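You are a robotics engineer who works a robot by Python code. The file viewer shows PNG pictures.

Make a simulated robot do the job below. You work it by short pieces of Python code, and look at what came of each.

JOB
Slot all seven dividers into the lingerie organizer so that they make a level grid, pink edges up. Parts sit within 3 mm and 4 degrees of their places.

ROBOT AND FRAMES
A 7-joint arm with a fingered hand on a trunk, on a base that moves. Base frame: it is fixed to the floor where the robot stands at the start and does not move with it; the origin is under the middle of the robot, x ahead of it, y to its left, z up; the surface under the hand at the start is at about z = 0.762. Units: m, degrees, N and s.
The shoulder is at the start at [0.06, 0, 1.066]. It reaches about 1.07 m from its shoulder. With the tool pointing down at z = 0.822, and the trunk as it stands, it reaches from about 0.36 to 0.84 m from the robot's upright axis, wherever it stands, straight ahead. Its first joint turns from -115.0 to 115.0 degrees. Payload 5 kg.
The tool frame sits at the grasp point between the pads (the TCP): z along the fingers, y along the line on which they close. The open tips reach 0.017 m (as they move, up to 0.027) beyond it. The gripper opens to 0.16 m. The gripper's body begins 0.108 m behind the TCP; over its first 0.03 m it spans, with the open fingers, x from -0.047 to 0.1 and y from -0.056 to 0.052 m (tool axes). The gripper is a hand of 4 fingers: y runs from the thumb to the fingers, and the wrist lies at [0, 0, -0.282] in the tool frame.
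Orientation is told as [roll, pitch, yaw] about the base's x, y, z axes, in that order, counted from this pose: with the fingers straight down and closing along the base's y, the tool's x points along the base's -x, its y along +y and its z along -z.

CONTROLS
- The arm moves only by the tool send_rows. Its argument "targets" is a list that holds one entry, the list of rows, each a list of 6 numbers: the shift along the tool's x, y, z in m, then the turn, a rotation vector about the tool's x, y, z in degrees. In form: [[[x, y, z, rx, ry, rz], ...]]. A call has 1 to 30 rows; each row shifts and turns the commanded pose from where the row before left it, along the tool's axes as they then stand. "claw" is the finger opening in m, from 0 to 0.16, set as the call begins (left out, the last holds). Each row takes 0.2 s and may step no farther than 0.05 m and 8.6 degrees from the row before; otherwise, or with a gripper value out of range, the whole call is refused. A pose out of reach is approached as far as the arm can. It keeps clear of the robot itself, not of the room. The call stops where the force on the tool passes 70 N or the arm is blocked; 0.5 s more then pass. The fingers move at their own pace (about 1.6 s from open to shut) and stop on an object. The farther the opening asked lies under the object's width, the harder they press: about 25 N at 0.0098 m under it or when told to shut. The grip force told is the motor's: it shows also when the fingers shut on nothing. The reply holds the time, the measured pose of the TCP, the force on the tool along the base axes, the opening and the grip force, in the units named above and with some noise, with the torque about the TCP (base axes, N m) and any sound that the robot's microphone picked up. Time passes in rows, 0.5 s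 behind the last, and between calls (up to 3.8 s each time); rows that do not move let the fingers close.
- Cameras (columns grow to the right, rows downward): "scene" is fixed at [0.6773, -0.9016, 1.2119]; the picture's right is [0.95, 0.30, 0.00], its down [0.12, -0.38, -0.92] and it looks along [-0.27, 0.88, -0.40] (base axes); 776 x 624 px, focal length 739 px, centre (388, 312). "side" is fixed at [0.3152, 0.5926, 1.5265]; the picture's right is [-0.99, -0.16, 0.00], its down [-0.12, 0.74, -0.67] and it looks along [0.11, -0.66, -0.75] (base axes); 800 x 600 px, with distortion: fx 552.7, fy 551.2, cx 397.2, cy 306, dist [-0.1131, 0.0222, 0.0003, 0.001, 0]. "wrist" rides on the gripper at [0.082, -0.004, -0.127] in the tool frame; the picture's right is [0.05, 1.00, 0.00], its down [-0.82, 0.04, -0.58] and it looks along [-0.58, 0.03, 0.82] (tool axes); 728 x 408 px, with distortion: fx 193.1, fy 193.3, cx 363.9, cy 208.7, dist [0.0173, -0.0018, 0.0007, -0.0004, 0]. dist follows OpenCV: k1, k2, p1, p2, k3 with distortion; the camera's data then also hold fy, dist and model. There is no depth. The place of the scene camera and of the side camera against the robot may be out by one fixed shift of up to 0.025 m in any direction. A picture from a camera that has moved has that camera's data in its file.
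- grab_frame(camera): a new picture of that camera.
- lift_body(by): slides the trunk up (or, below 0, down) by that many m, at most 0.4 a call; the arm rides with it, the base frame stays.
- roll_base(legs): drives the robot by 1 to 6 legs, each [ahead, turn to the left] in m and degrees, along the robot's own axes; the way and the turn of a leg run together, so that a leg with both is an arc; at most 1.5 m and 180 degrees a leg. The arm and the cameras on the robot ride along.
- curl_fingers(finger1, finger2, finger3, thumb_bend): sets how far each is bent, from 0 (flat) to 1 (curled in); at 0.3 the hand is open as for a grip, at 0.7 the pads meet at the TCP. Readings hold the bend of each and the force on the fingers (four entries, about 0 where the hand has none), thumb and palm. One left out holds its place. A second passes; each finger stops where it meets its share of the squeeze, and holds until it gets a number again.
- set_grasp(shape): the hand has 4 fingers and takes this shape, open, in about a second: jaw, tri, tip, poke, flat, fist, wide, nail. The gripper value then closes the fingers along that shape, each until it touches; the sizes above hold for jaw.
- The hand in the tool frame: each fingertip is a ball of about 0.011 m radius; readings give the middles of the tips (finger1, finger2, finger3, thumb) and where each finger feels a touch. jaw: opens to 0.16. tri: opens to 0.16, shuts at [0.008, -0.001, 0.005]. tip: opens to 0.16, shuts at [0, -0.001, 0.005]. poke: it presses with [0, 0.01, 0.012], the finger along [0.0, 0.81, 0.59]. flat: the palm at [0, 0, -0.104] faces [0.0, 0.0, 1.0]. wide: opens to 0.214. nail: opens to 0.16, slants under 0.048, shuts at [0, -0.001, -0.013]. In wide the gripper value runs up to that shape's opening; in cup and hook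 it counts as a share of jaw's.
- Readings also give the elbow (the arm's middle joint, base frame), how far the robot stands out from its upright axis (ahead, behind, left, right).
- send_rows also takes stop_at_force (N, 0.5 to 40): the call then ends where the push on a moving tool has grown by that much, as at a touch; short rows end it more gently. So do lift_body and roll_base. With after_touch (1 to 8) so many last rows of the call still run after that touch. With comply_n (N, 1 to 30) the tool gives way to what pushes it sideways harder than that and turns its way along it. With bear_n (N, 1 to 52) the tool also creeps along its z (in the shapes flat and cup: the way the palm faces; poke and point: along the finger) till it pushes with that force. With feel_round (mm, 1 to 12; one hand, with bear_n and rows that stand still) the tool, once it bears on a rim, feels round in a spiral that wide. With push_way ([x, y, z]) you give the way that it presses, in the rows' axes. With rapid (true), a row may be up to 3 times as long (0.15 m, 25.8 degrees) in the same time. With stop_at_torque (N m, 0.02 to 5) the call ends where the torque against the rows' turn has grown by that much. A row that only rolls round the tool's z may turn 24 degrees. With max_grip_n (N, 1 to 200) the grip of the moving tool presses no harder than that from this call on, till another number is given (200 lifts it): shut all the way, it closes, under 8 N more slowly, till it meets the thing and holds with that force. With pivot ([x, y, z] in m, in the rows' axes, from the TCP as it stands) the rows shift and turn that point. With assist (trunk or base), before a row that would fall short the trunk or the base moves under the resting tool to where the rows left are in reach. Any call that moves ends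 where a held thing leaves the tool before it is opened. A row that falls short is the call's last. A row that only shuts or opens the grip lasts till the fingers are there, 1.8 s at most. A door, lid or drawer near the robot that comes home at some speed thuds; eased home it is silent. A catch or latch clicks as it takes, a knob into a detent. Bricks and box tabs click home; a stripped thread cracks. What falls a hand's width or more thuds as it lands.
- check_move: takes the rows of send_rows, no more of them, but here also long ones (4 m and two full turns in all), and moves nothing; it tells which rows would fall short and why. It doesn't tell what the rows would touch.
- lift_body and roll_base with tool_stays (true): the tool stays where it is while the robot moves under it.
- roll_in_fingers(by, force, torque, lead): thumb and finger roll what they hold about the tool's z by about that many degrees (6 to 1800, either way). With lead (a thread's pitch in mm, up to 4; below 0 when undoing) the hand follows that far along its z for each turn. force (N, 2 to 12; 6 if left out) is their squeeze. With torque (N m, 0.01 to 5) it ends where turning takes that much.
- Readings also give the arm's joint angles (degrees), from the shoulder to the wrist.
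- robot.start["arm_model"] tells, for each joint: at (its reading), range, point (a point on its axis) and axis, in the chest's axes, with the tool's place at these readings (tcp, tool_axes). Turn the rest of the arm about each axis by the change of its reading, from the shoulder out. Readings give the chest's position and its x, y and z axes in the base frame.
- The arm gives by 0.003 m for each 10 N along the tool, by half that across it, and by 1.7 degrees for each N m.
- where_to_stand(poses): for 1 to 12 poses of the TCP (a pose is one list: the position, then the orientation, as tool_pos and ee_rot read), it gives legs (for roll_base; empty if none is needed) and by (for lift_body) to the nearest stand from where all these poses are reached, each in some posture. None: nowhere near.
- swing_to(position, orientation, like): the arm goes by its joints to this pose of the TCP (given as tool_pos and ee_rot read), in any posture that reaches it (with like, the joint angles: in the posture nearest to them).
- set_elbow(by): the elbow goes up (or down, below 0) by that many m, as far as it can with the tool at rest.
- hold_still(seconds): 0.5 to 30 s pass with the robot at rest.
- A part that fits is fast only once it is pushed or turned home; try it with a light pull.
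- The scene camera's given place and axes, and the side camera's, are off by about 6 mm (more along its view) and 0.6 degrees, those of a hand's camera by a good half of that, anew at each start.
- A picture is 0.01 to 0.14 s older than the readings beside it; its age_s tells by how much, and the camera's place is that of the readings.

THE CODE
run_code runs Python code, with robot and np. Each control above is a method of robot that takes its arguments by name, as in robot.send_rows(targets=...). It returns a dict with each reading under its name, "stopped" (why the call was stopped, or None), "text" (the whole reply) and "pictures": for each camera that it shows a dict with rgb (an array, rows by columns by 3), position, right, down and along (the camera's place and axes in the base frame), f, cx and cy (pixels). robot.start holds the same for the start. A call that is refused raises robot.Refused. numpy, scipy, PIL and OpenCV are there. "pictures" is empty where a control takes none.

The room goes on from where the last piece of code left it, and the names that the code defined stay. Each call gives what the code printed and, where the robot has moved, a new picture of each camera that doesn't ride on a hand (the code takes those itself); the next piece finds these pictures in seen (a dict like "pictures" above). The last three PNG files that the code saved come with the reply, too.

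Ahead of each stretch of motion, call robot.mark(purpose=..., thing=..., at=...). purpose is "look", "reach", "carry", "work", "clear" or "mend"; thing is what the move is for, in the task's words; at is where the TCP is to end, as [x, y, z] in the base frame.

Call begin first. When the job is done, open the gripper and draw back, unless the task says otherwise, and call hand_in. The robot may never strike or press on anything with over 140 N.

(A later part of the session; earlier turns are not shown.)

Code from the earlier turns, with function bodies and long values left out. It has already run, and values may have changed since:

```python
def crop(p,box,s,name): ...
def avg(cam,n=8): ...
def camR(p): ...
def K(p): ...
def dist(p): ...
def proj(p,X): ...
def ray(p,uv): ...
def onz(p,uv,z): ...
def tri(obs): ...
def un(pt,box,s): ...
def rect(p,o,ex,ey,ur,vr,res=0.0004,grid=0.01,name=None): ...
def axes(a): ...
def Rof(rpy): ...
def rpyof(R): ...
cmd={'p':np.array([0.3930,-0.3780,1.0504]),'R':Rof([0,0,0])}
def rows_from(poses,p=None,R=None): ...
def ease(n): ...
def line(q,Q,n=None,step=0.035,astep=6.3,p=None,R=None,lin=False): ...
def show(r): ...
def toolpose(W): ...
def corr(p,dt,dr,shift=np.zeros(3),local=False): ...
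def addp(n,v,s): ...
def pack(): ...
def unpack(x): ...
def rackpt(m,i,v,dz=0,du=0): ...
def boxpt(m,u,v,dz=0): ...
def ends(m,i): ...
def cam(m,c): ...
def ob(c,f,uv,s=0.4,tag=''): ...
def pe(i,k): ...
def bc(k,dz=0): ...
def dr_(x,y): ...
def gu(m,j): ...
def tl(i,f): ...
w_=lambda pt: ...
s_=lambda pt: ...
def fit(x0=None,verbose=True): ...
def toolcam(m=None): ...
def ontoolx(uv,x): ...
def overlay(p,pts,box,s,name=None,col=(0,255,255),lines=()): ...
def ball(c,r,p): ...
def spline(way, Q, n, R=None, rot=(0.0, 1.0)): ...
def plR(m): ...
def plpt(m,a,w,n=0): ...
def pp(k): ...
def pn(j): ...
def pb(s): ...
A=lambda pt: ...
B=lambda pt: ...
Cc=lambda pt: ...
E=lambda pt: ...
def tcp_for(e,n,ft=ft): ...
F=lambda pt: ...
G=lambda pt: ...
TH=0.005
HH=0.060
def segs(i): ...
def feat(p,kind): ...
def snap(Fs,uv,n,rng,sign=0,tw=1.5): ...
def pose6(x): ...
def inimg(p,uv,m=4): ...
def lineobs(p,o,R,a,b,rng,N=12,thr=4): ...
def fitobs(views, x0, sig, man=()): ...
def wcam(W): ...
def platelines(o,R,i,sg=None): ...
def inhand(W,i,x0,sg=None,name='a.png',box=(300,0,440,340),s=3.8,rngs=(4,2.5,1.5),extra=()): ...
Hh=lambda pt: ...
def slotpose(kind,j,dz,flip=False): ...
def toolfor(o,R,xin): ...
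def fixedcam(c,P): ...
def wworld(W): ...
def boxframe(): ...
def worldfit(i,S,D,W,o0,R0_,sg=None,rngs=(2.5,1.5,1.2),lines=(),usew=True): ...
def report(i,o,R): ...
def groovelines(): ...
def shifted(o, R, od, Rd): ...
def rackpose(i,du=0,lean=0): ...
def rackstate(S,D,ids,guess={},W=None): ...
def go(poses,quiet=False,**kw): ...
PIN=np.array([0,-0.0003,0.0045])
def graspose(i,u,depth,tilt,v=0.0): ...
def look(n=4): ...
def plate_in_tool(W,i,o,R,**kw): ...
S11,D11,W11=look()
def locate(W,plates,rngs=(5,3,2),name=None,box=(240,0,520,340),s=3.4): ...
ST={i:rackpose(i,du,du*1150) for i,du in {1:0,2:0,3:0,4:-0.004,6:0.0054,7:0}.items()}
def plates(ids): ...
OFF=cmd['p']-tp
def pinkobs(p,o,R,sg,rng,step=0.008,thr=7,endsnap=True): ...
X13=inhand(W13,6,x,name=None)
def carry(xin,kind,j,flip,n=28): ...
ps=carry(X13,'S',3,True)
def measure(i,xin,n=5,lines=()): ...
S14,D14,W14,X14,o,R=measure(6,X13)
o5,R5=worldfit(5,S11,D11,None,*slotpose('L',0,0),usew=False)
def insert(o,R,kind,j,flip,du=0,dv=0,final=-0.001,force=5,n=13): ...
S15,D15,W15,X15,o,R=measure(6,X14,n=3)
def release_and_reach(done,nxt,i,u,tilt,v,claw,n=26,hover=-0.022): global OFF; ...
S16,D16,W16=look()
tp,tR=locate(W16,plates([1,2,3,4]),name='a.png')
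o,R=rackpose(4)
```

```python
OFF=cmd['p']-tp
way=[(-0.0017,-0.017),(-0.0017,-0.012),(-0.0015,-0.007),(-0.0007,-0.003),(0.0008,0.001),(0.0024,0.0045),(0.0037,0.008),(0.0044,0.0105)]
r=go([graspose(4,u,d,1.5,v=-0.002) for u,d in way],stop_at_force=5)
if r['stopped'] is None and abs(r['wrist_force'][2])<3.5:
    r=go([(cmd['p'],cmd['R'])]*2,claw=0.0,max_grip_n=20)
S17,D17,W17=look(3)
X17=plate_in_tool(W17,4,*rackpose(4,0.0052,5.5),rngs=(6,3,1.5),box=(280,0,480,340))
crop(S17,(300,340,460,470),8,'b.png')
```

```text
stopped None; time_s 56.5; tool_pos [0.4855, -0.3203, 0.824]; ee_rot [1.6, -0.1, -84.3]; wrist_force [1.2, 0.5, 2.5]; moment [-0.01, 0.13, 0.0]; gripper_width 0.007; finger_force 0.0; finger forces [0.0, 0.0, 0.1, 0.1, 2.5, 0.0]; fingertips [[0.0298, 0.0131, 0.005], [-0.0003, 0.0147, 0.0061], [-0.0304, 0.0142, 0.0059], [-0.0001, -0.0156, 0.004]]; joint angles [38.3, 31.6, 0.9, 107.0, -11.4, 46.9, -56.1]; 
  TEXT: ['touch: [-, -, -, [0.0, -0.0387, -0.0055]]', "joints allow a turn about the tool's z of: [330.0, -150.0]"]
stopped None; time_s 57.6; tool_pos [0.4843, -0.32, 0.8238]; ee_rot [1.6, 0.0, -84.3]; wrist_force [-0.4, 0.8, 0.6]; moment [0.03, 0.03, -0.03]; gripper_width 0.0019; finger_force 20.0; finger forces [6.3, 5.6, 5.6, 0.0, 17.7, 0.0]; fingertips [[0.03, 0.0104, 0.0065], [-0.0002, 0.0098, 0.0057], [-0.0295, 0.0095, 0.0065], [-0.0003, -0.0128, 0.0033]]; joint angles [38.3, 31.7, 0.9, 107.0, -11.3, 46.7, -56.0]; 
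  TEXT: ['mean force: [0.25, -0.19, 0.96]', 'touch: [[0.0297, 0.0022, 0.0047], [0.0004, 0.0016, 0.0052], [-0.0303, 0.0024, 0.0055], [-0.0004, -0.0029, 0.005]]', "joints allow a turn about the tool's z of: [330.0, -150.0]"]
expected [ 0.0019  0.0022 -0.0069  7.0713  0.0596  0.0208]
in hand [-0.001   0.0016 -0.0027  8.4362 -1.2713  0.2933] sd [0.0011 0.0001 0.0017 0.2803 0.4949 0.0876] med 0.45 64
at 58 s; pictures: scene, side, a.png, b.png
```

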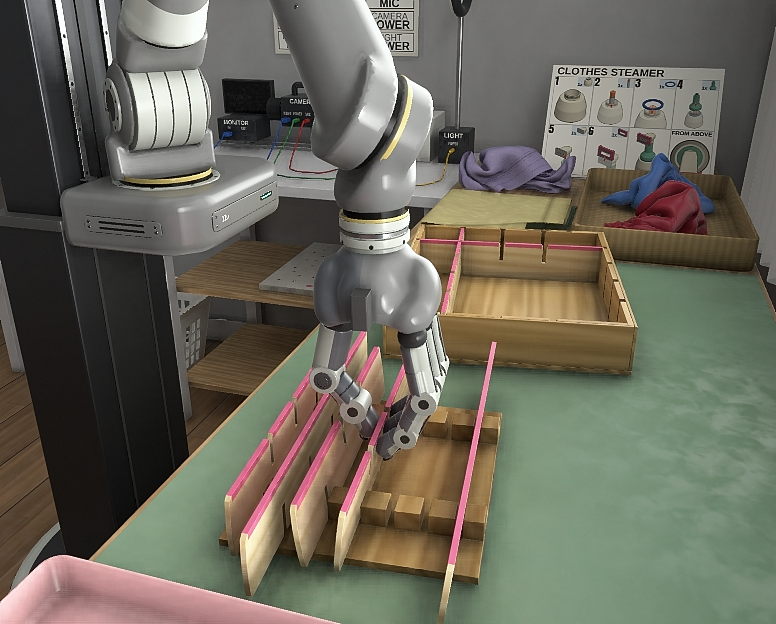

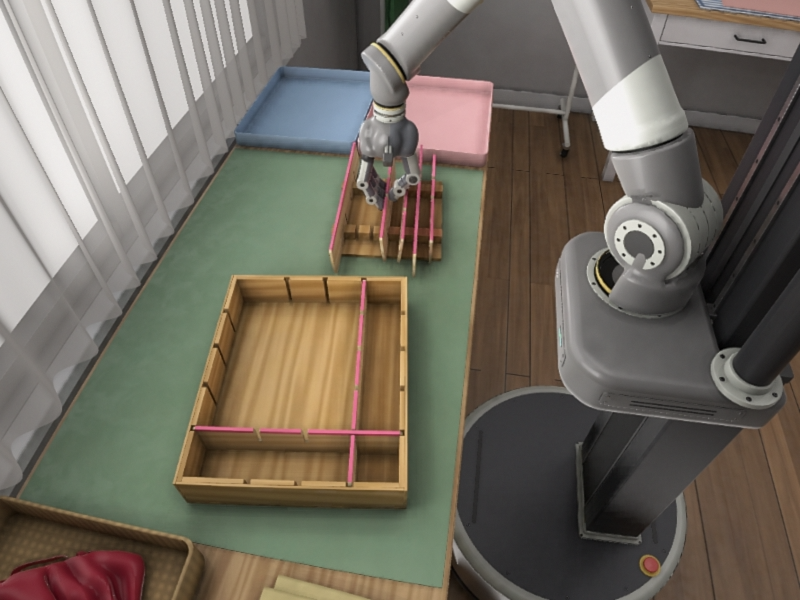

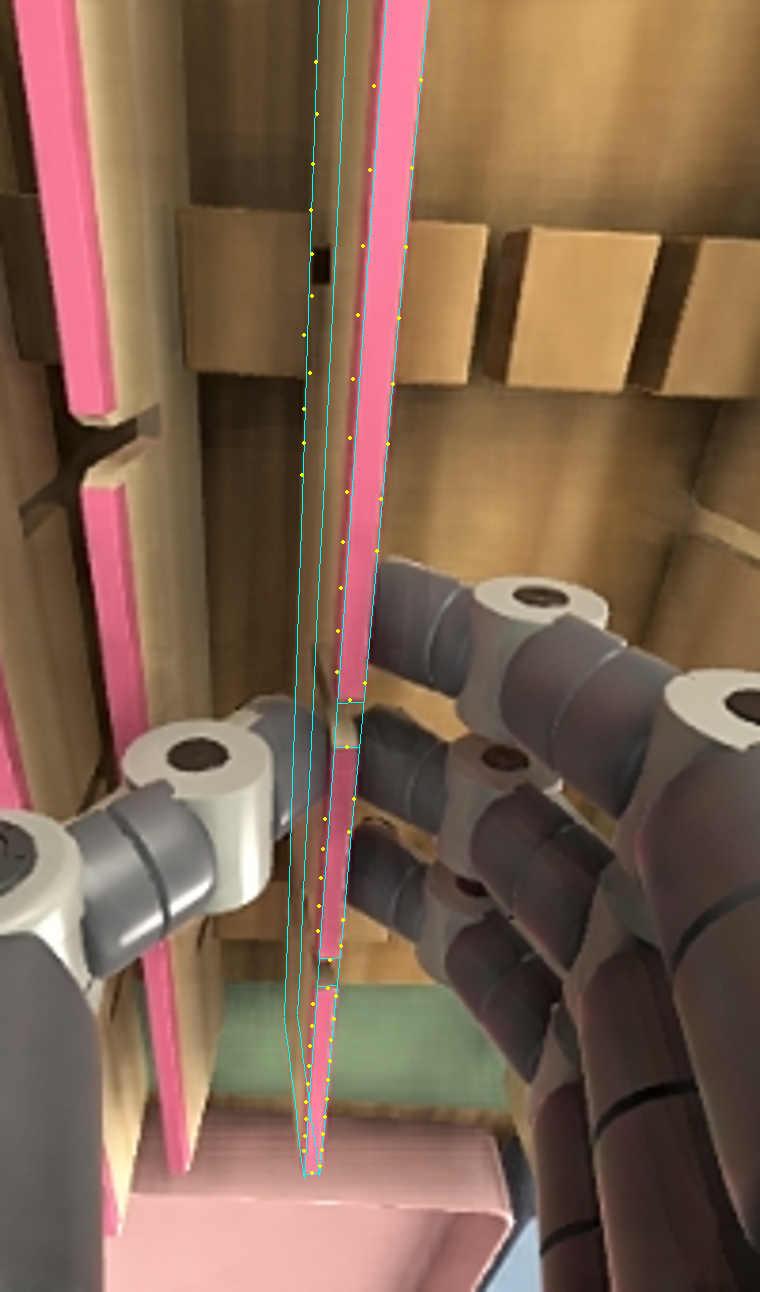

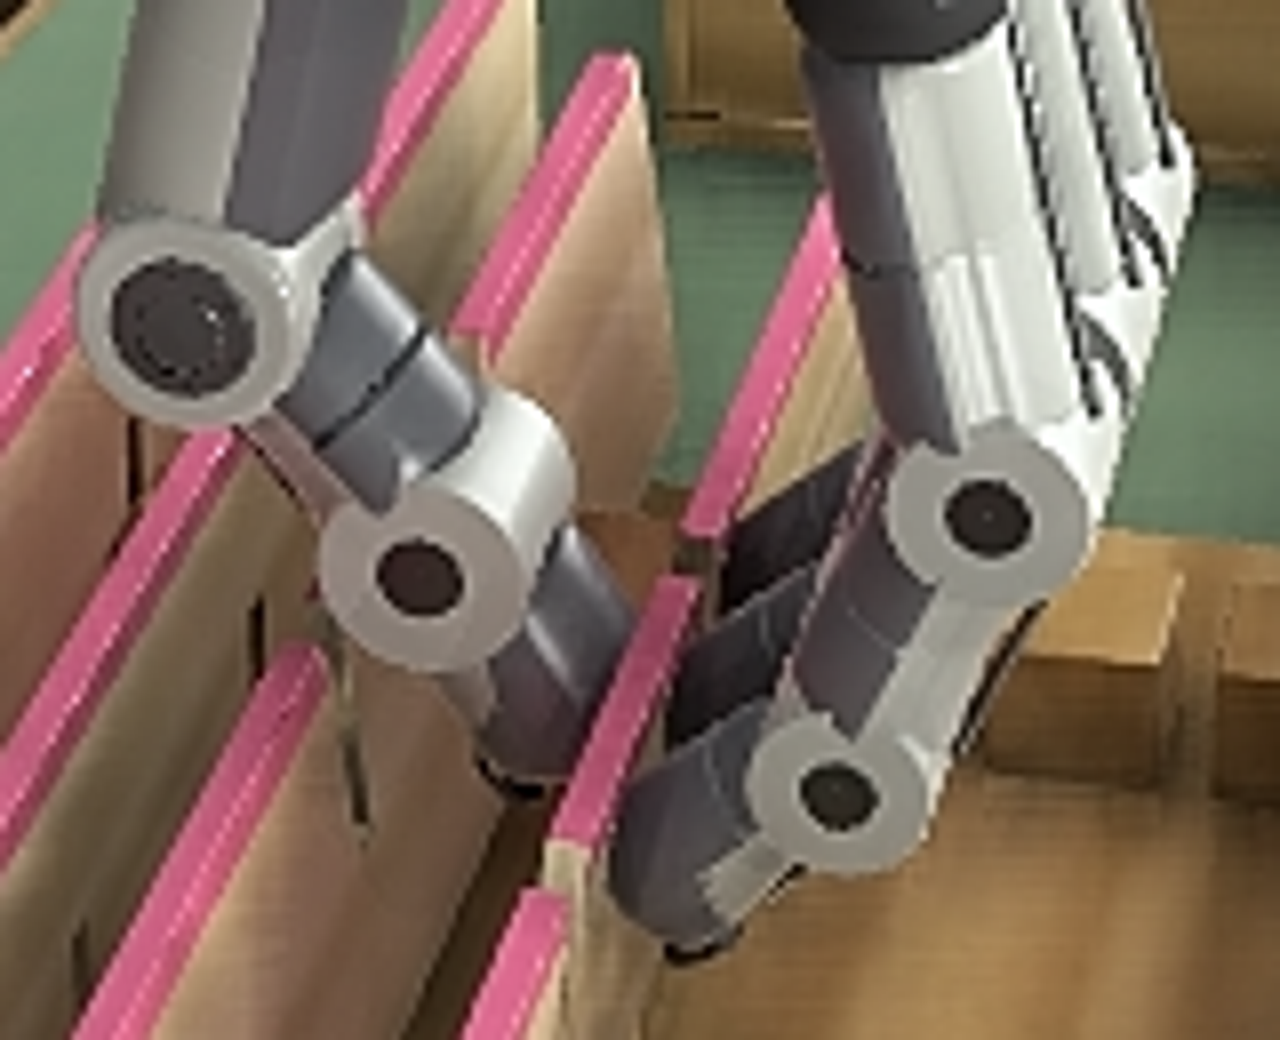

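```python
SIG2=np.array([.002,.003,.0012,4,0.4,1.5])
def inhand(W,i,x0,sg=None,name='a.png',box=(280,0,480,340),s=3.8,rngs=(5,2.5,1.5)):
    q=wcam(W);x0=np.array(x0,float);x=x0.copy();sg=sg or segs(i)
    for rng in rngs:
        o,R=pose6(x);ob_=pinkobs(q,o,R,sg,rng);cy=(R.T@(q['position']-o))[1]
        if abs(cy)>0.0055: ob_+=lineobs(q,o,R,[0.045,np.sign(cy)*TH/2,HH],[0.12,np.sign(cy)*TH/2,HH],rng)
        x,sd,md=fitobs([(q,ob_)],x0,SIG2)
    print('in hand',x,'med',round(md,2),len(ob_))
    if name: overlay(q,[],box,s,name,lines=platelines(*pose6(x),i,sg))
    return x
X17=inhand(W17,4,[0.0015,0.002,-0.0062,8.2,0,0.2],name=None)
OFFB=np.array([-0.0018,0.0005,0.0005])
ps=carry(X17,'S',2,False,n=27)
robot.mark(purpose='carry',thing='second short divider',at=[float(v) for v in ps[-1][0]-[0,0,0.072]])
r=go(ps)
S18,D18,W18,X18,o,R=measure(4,X17)
overlay(fixedcam('S',S18),[],(390,180,640,320),6,'a.png',lines=platelines(o,R,4))
overlay(fixedcam('D',D18),[],(170,320,420,460),6,'b.png',lines=platelines(o,R,4)+groovelines())
overlay(wworld(W18),[],(260,0,480,340),4,'c.png',lines=groovelines())
```

```text
in hand [ 0.0007  0.0014 -0.0053  7.9253 -0.5286  0.1804] med 0.52 65
low end over rim (mm): [-54, -44, -31, -16, 1, 21, 31, 32, 32, 32, 31, 30, 30, 30, 29, 29, 29, 29, 30, 30, 30, 31, 29, 25, 19, 15, 12]
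side way (mm): [0, 0, 0, 0, 0, 5, 24, 49, 76] turn [0, 0, 0, 0, 0, 0, 1, 5, 9]
every row is in reach [7.9263 0.5145 8.8416]
stopped None; time_s 63.5; tool_pos [0.5287, 0.1739, 0.8938]; ee_rot [7.8, 0.7, 8.6]; wrist_force [-1.2, 0.6, -0.2]; moment [0.03, 0.0, 0.01]; gripper_width 0.0019; finger_force 19.9; finger forces [5.9, 5.9, 6.0, 0.0, 17.7, 0.0]; fingertips [[0.03, 0.0104, 0.0065], [-0.0002, 0.0098, 0.0057], [-0.0295, 0.0095, 0.0065], [-0.0003, -0.0128, 0.0033]]; joint angles [9.3, 24.3, 30.1, 111.0, -20.2, 54.9, -90.9]; 
  TEXT: ['touch: [[0.0298, 0.0019, 0.0055], [0.0004, 0.0022, 0.0049], [-0.0295, 0.0019, 0.0055], [0.0002, -0.0028, 0.0055]]', "joints allow a turn about the tool's z of: [360.0, -110.0]"]
in hand [ 0.0011  0.0012 -0.0059  7.8406 -0.4248  0.1198] med 0.18 63
by wrist
top [array([145.5,  37.1,  70.8]), array([-0.1, 37.4, 71.1]), array([-145.6,   37.6,   71.4])]
bot [array([145.4,  37.2,  10.8]), array([-0.2, 37.4, 11.1]), array([-145.8,   37.7,   11.4])]
world fit [ 0.0013 -0.0019  0.0003 -0.1378  0.4313 -0.0693  0.0001  0.0017  0.0016] [36, 31, 62] med 0.23
top [array([144.2,  35.3,  69.4]), array([-1.3, 35.4, 70.8]), array([-146.9,   35.5,   72.3])]
bot [array([143.6,  35.5,   9.4]), array([-1.9, 35.6, 10.8]), array([-147.5,   35.7,   12.3])]
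at 63 s; pictures: scene, side, a.png, b.png, c.png
```

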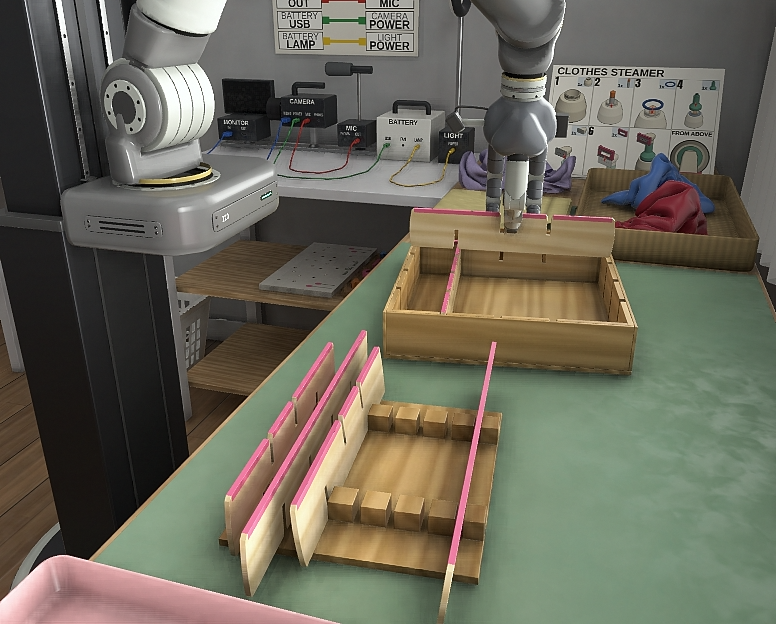

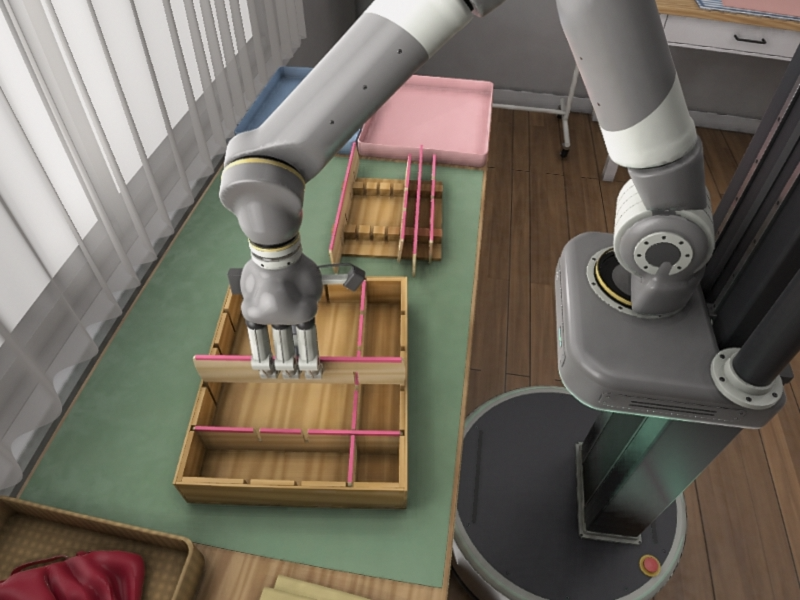

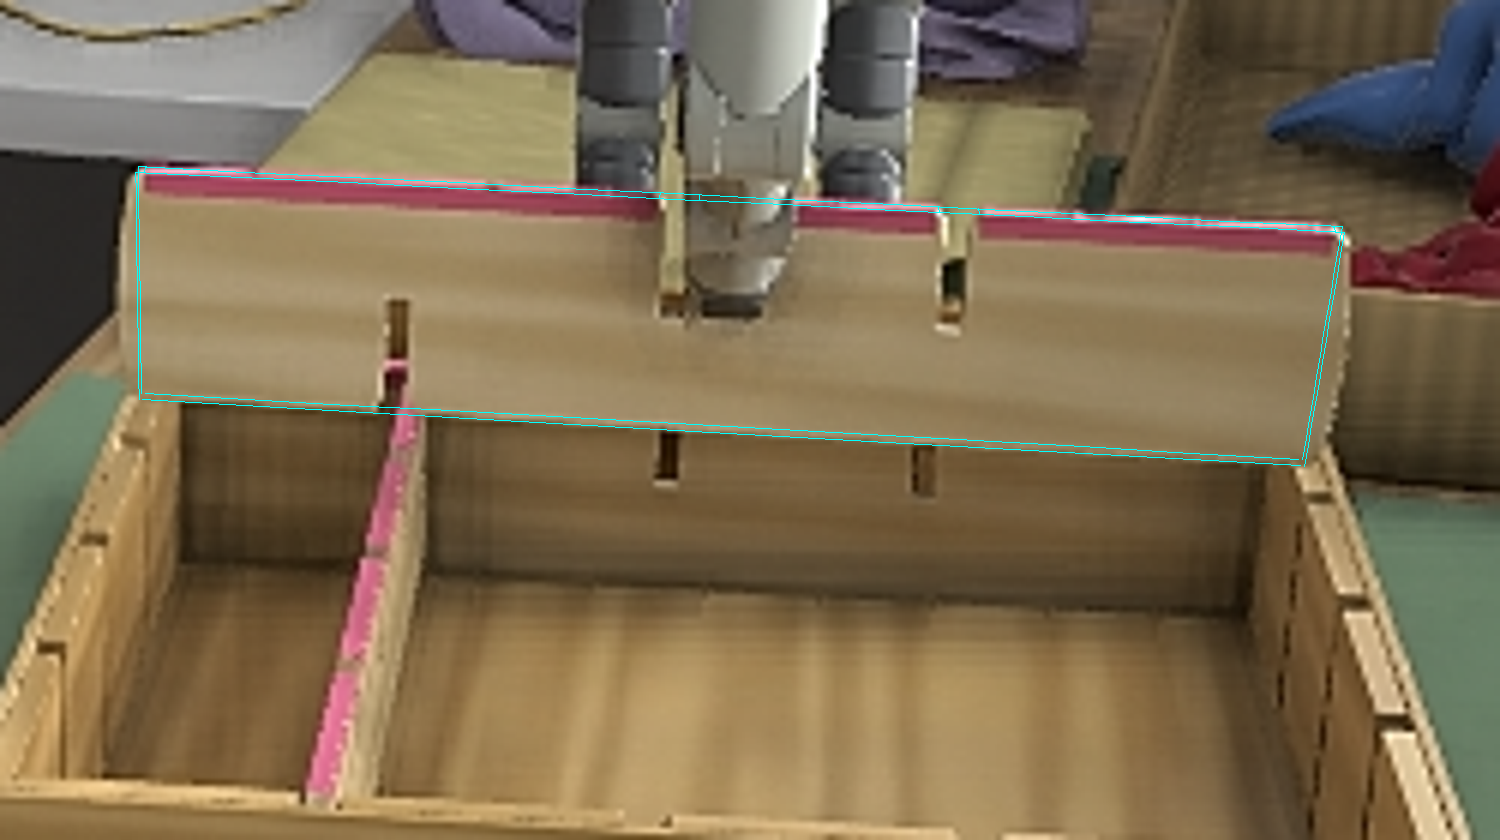

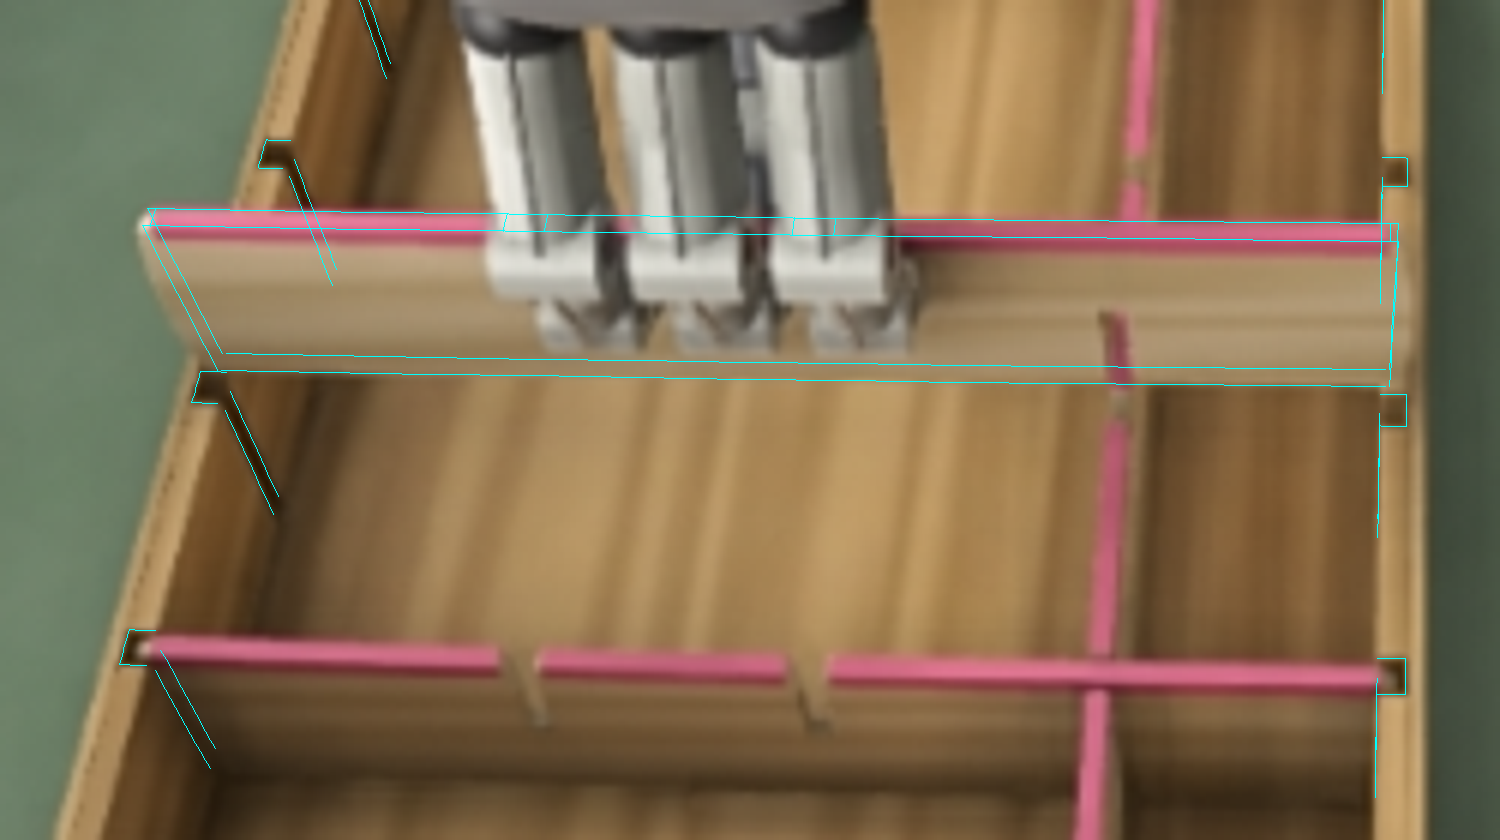

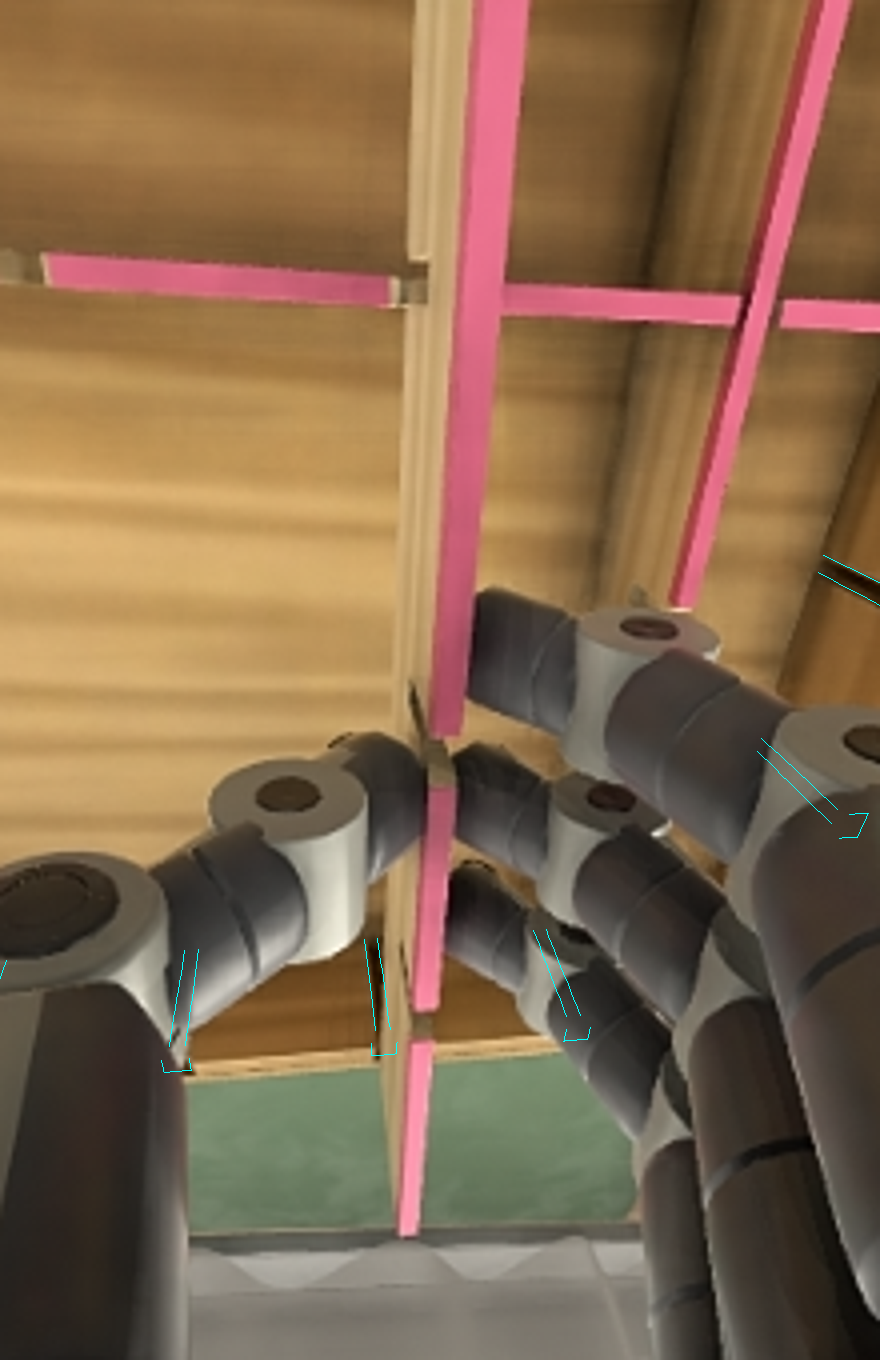

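```python
r=insert(o,R,'S',2,False,du=-0.0003,dv=-0.0004)
S19,D19,W19,X19,o,R=measure(4,X18,n=3)
crop(S19,(385,200,645,340),5.5,'a.png');crop(D19,(170,320,420,510),5,'b.png')
```

```text
stopped None; time_s 67.0; tool_pos [0.5301, 0.1751, 0.8243]; ee_rot [7.9, 0.0, 8.5]; wrist_force [0.0, -0.3, 1.2]; moment [0.0, -0.01, 0.04]; gripper_width 0.0018; finger_force 19.5; finger forces [6.1, 6.0, 6.1, 0.0, 18.1, 0.0]; fingertips [[0.03, 0.0104, 0.0065], [-0.0002, 0.0098, 0.0057], [-0.0295, 0.0095, 0.0065], [-0.0003, -0.0128, 0.0033]]; joint angles [6.8, 31.3, 27.4, 113.2, -21.2, 43.8, -85.3]; 
  TEXT: ['touch: [[0.0301, 0.0023, 0.0049], [0.0003, 0.0022, 0.0042], [-0.0298, 0.0022, 0.0048], [0.0001, -0.0031, 0.0043]]', "joints allow a turn about the tool's z of: [360.0, -110.0]"]
in hand [ 0.0011  0.0013 -0.0059  7.894  -0.6304  0.0414] med 0.2 60
by wrist
top [array([146.2,  37.6,   1.6]), array([ 0.7, 37.6, -0.3]), array([-144.9,   37.6,   -2.2])]
bot [array([147. ,  37.7, -58.4]), array([  1.4,  37.6, -60.3]), array([-144.1,   37.6,  -62.2])]
world fit [ 0.0014 -0.0012 -0.0006 -0.1399  0.5931 -0.1005  0.0006  0.001   0.0006] [29, 32, 60] med 0.27
top [array([144.8,  36.7,   0.7]), array([-0.8, 36.5,  0.3]), array([-146.4,   36.2,   -0.1])]
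bot [array([144.9,  36.9, -59.3]), array([ -0.6,  36.6, -59.7]), array([-146.2,   36.3,  -60.1])]
at 67 s; pictures: scene, side, a.png, b.png
```

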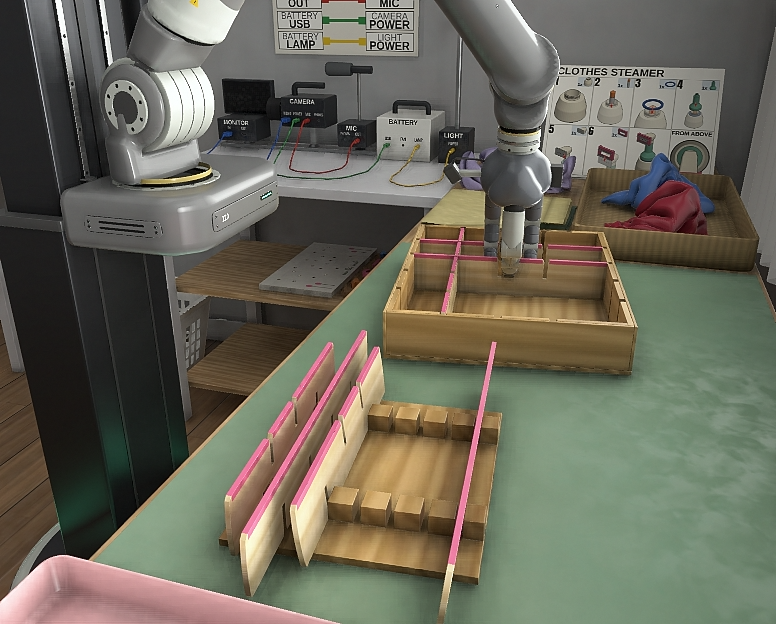

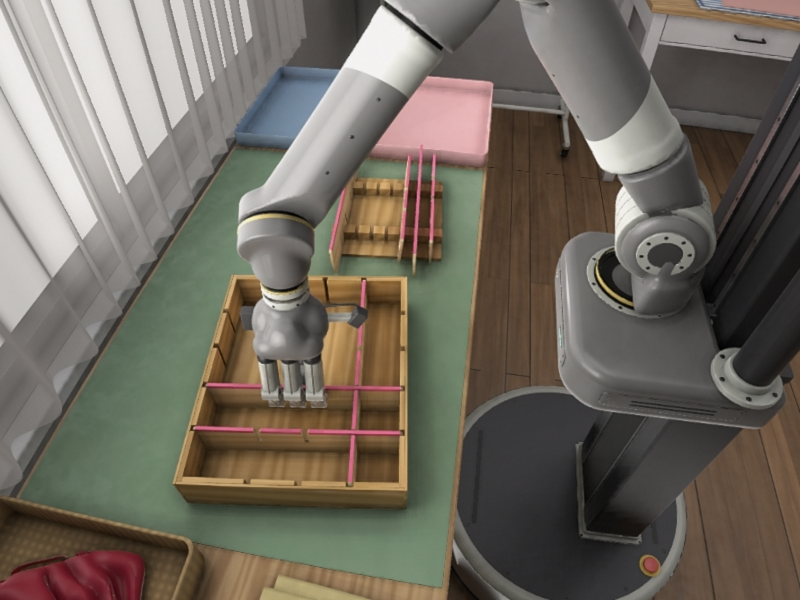

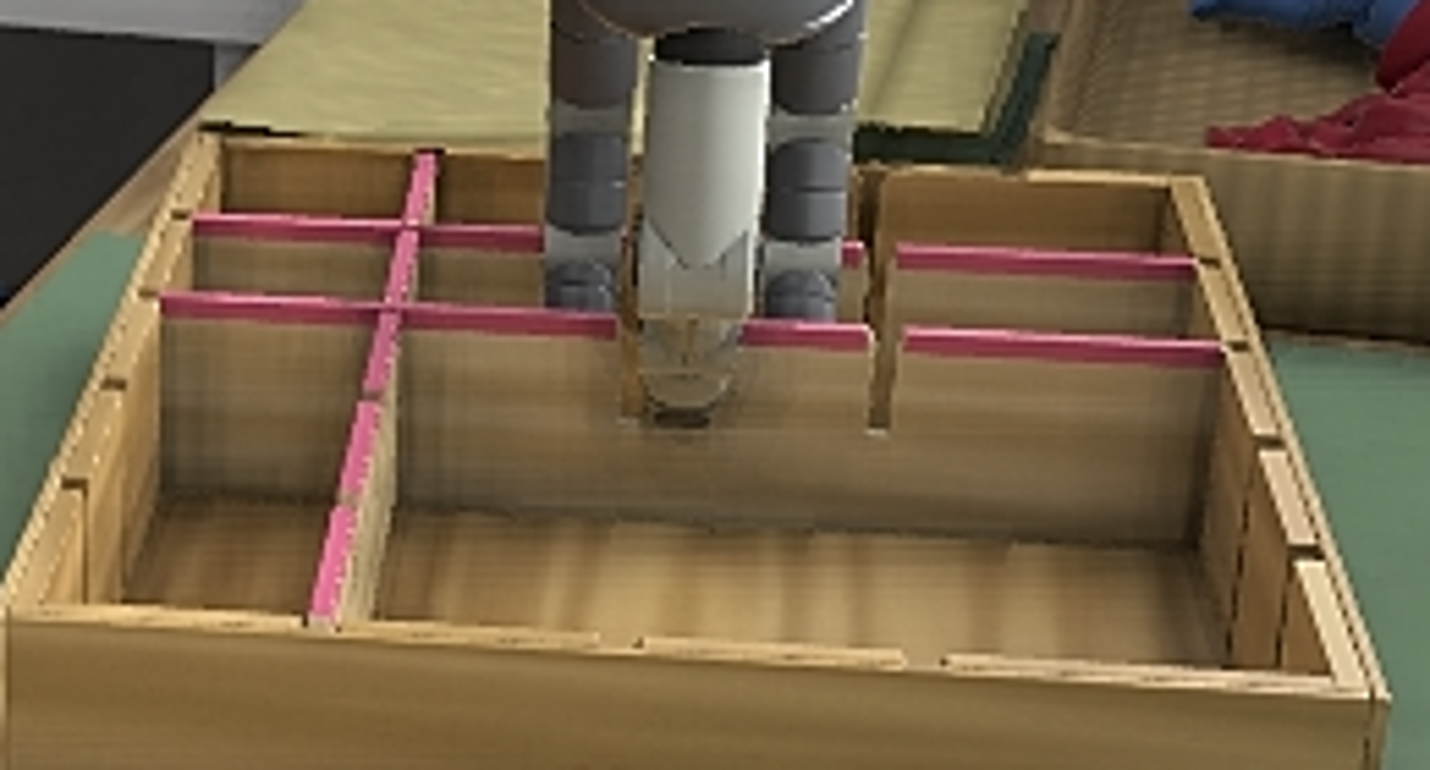

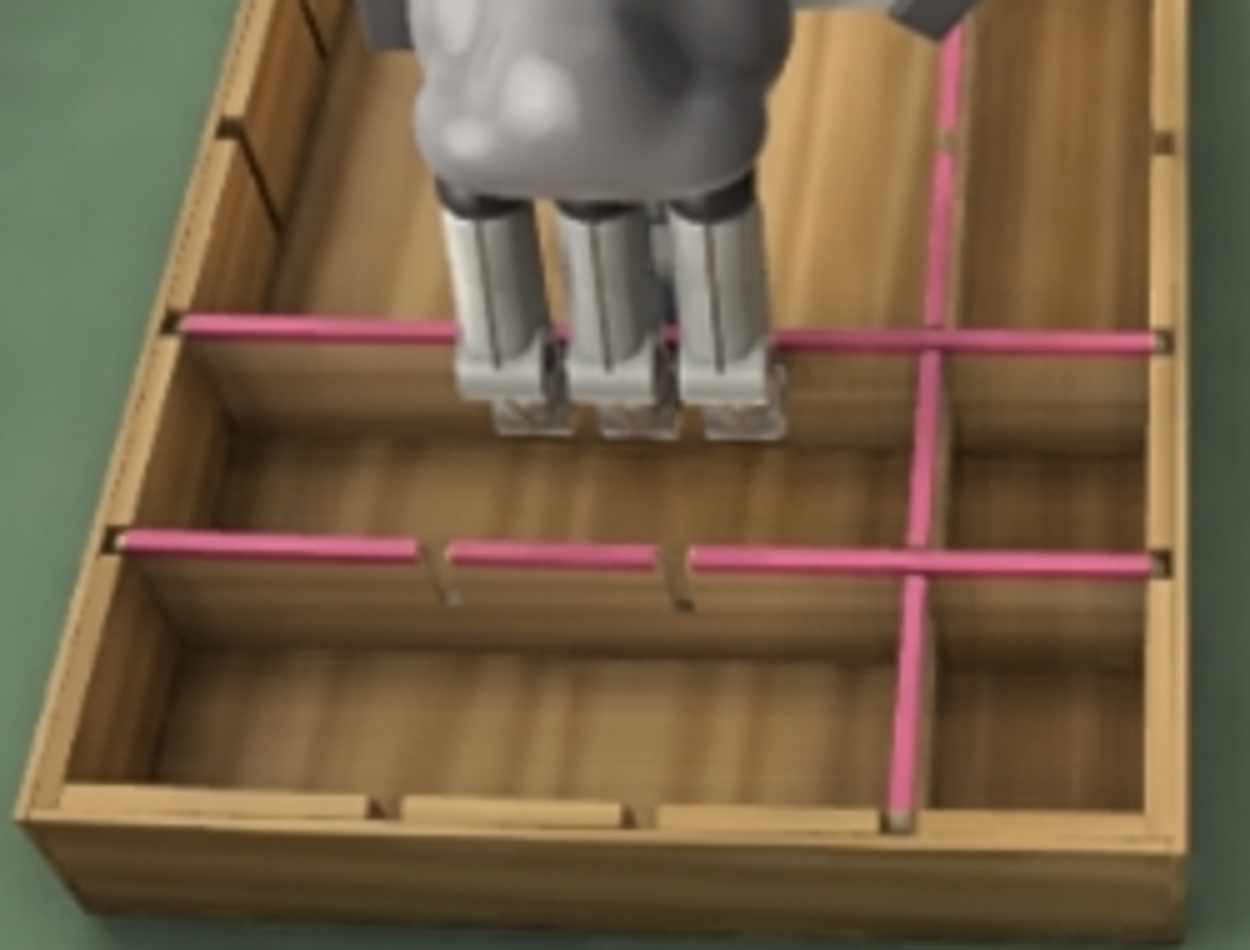

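```python
RS=rackstate(S19,D19,[1,2,3,7],{3:-0.0055,7:0.005})
ST[3]=rackpose(3,-0.0057,-6.3)
r=release_and_reach('second short divider','third short divider',3,-0.0022,1.5,0.002,0.007,n=25)
S20,D20,W20=look()
tp,tR=locate(W20,plates([1,2,3]),name='a.png')
o,R=rackpose(3);print('pinch in rack',R.T@(tp+tR@PIN-o))
```

```text
world fit [  0.0003  -0.0011   0.0004 -20.2995   0.0189   0.1805   0.       0.       0.    ] [47, 42] med 0.12
1 [array([-145.3,   -1.5,    0.5]), array([ 0.3, -1.1,  0.4]), array([145.8,  -0.6,   0.3])]
world fit [-0.0005  0.0002 -0.0003  3.6066 -0.0413  0.128   0.      0.      0.    ] [62, 57] med 0.49
2 [array([-186. ,   -0.2,   -0.4]), array([-0.5,  0.2, -0.3]), array([185. ,   0.6,  -0.1])]
world fit [  0.0001  -0.0008   0.0007 -16.2913  -0.0789   0.0686   0.       0.       0.    ] [45, 41] med 0.17
3 [array([-145.4,   -6.5,    0.6]), array([ 0.1, -6.3,  0.7]), array([145.7,  -6.1,   0.9])]
world fit [-0.0006  0.0003  0.     -2.4887 -0.0233  0.0909  0.      0.      0.    ] [61, 30] med 0.16
7 [array([-186.1,    5. ,   -0.1]), array([-0.6,  5.3,  0. ]), array([184.9,   5.5,   0.1])]
stopped None; time_s 74.0; tool_pos [0.4479, -0.3208, 0.8559]; ee_rot [1.7, 0.0, -84.2]; wrist_force [0.3, -0.3, 0.1]; moment [0.03, 0.02, 0.02]; gripper_width 0.0074; finger_force 0.0; finger forces [0.0, 0.1, 0.1, 0.0, 0.0, 0.0]; fingertips [[0.0299, 0.0138, 0.006], [-0.0006, 0.0141, 0.0062], [-0.0298, 0.0137, 0.0053], [0.0, -0.0164, 0.0041]]; joint angles [40.0, 25.3, -0.2, 111.8, -10.8, 48.6, -60.2]; 
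  TEXT: ["joints allow a turn about the tool's z of: [340.0, -140.0]"]
locate [ 0.0007 -0.0007 -0.0013 -0.0053  0.0842 -0.0234] 160 ends 7 med 0.22 cmd-tool [-0.0025  0.0014  0.0016] [ 0.2629 -0.023   0.4051]
pinch in rack [ 0.0011 -0.0021 -0.021 ]
at 74 s; pictures: scene, side, a.png
```

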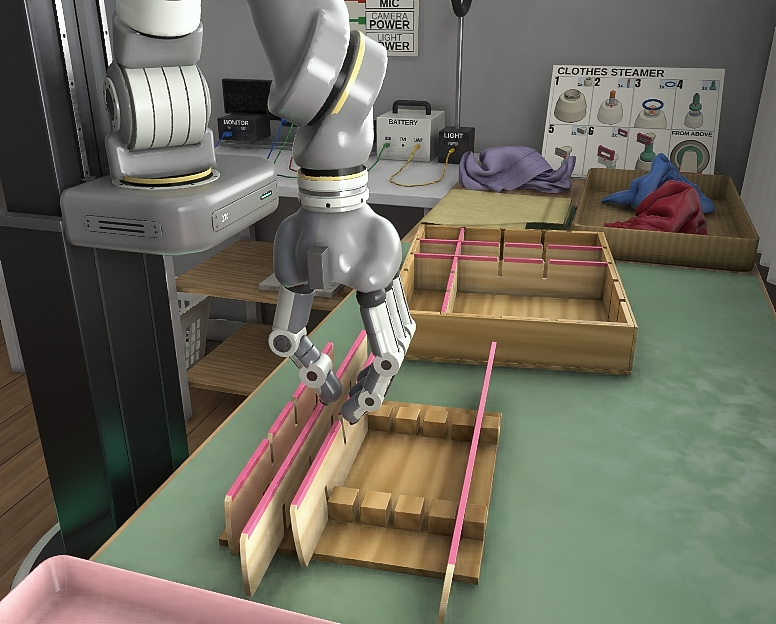

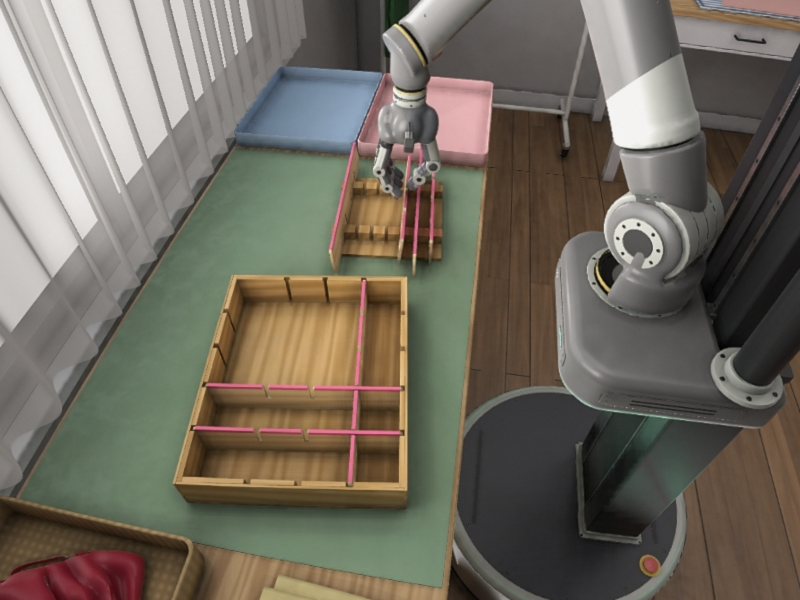

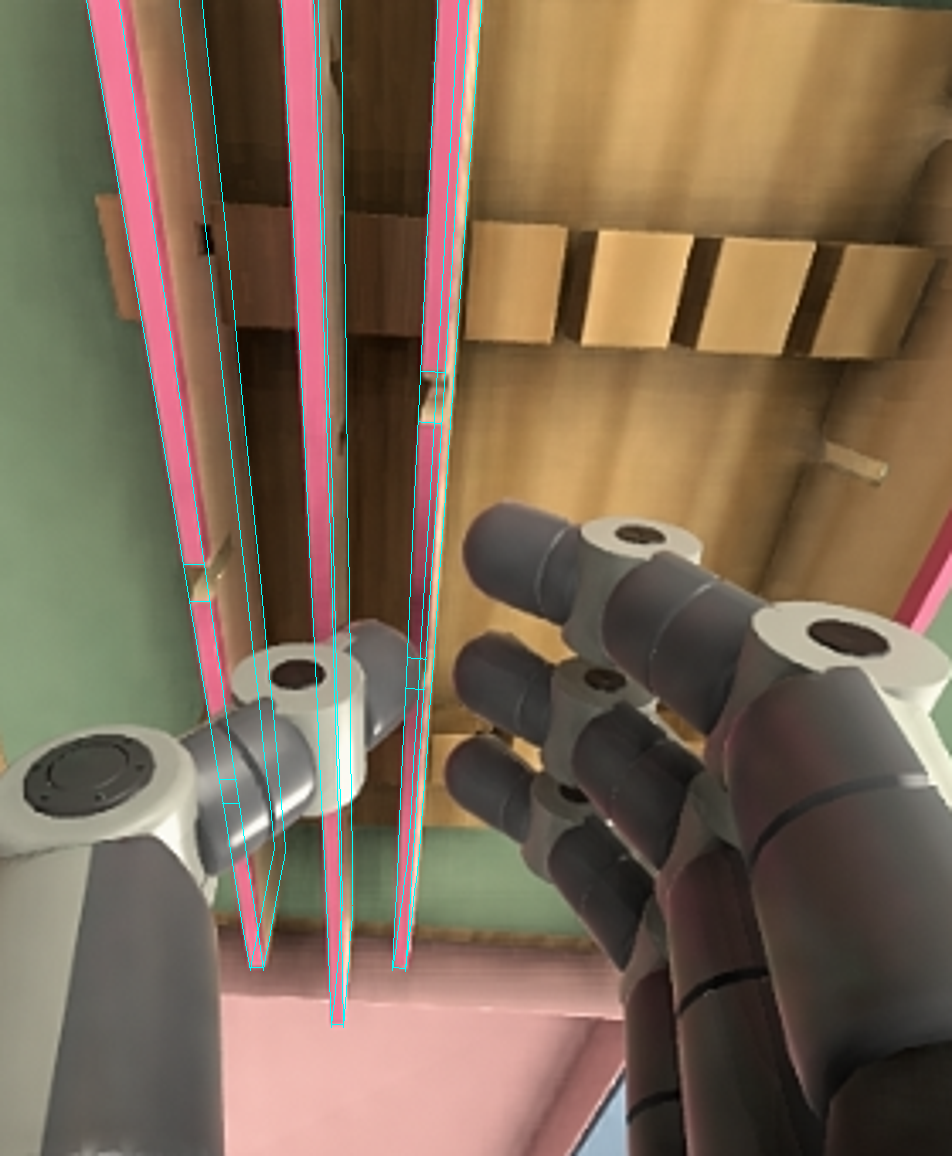

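```python
OFF=np.array([-0.0025,0.0014,0.0009])
way=[(-0.0022,-0.016),(-0.0022,-0.011),(-0.0018,-0.007),(-0.0007,-0.003),(0.001,0.001),(0.0028,0.0045),(0.0042,0.008),(0.0048,0.0105)]
r=go([graspose(3,u,d,1.5,v=0.002) for u,d in way],stop_at_force=5)
if r['stopped'] is None and abs(r['wrist_force'][2])<4:
    r=go([(cmd['p'],cmd['R'])]*2,claw=0.0,max_grip_n=20)
S21,D21,W21=look(3)
X21=plate_in_tool(W21,3,*rackpose(3,0.0055,6))
crop(S21,(270,330,430,460),8,'b.png')
```

```text
stopped None; time_s 75.9; tool_pos [0.4552, -0.3187, 0.8249]; ee_rot [1.6, 0.0, -84.2]; wrist_force [1.0, -0.2, 1.9]; moment [0.01, 0.1, 0.04]; gripper_width 0.0074; finger_force 0.1; finger forces [0.0, 0.1, 0.0, 0.0, 1.7, 0.0]; fingertips [[0.0299, 0.0138, 0.006], [-0.0006, 0.0141, 0.0062], [-0.0298, 0.0137, 0.0053], [0.0, -0.0164, 0.0041]]; joint angles [39.5, 29.0, -0.1, 111.7, -9.7, 44.3, -58.4]; 
  TEXT: ['touch: [-, -, -, [-0.0002, -0.0379, -0.0076]]', "joints allow a turn about the tool's z of: [340.0, -150.0]"]
stopped None; time_s 77.0; tool_pos [0.4544, -0.3187, 0.8239]; ee_rot [1.6, 0.0, -84.2]; wrist_force [0.4, -0.4, -0.1]; moment [0.05, 0.01, -0.01]; gripper_width 0.0017; finger_force 19.7; finger forces [5.8, 5.6, 5.5, 0.0, 17.2, 0.1]; fingertips [[0.03, 0.0097, 0.0055], [-0.0002, 0.0095, 0.0059], [-0.0295, 0.0097, 0.006], [-0.0003, -0.0128, 0.0039]]; joint angles [39.5, 29.1, -0.1, 111.8, -9.6, 44.2, -58.4]; 
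  TEXT: ['mean force: [0.12, 0.09, 0.35]', 'touch: [[0.0299, 0.002, 0.0047], [0.0005, 0.0022, 0.0049], [-0.0303, 0.0026, 0.0053], [0.0002, -0.0025, 0.0046]]', "joints allow a turn about the tool's z of: [340.0, -150.0]"]
expected [-0.0018  0.0014 -0.0057  7.7007  0.1281  0.3247]
in hand [-0.0023  0.0014 -0.0062  8.3804 -0.2518  0.3142] med 0.55 63
at 77 s; pictures: scene, side, a.png, b.png
```

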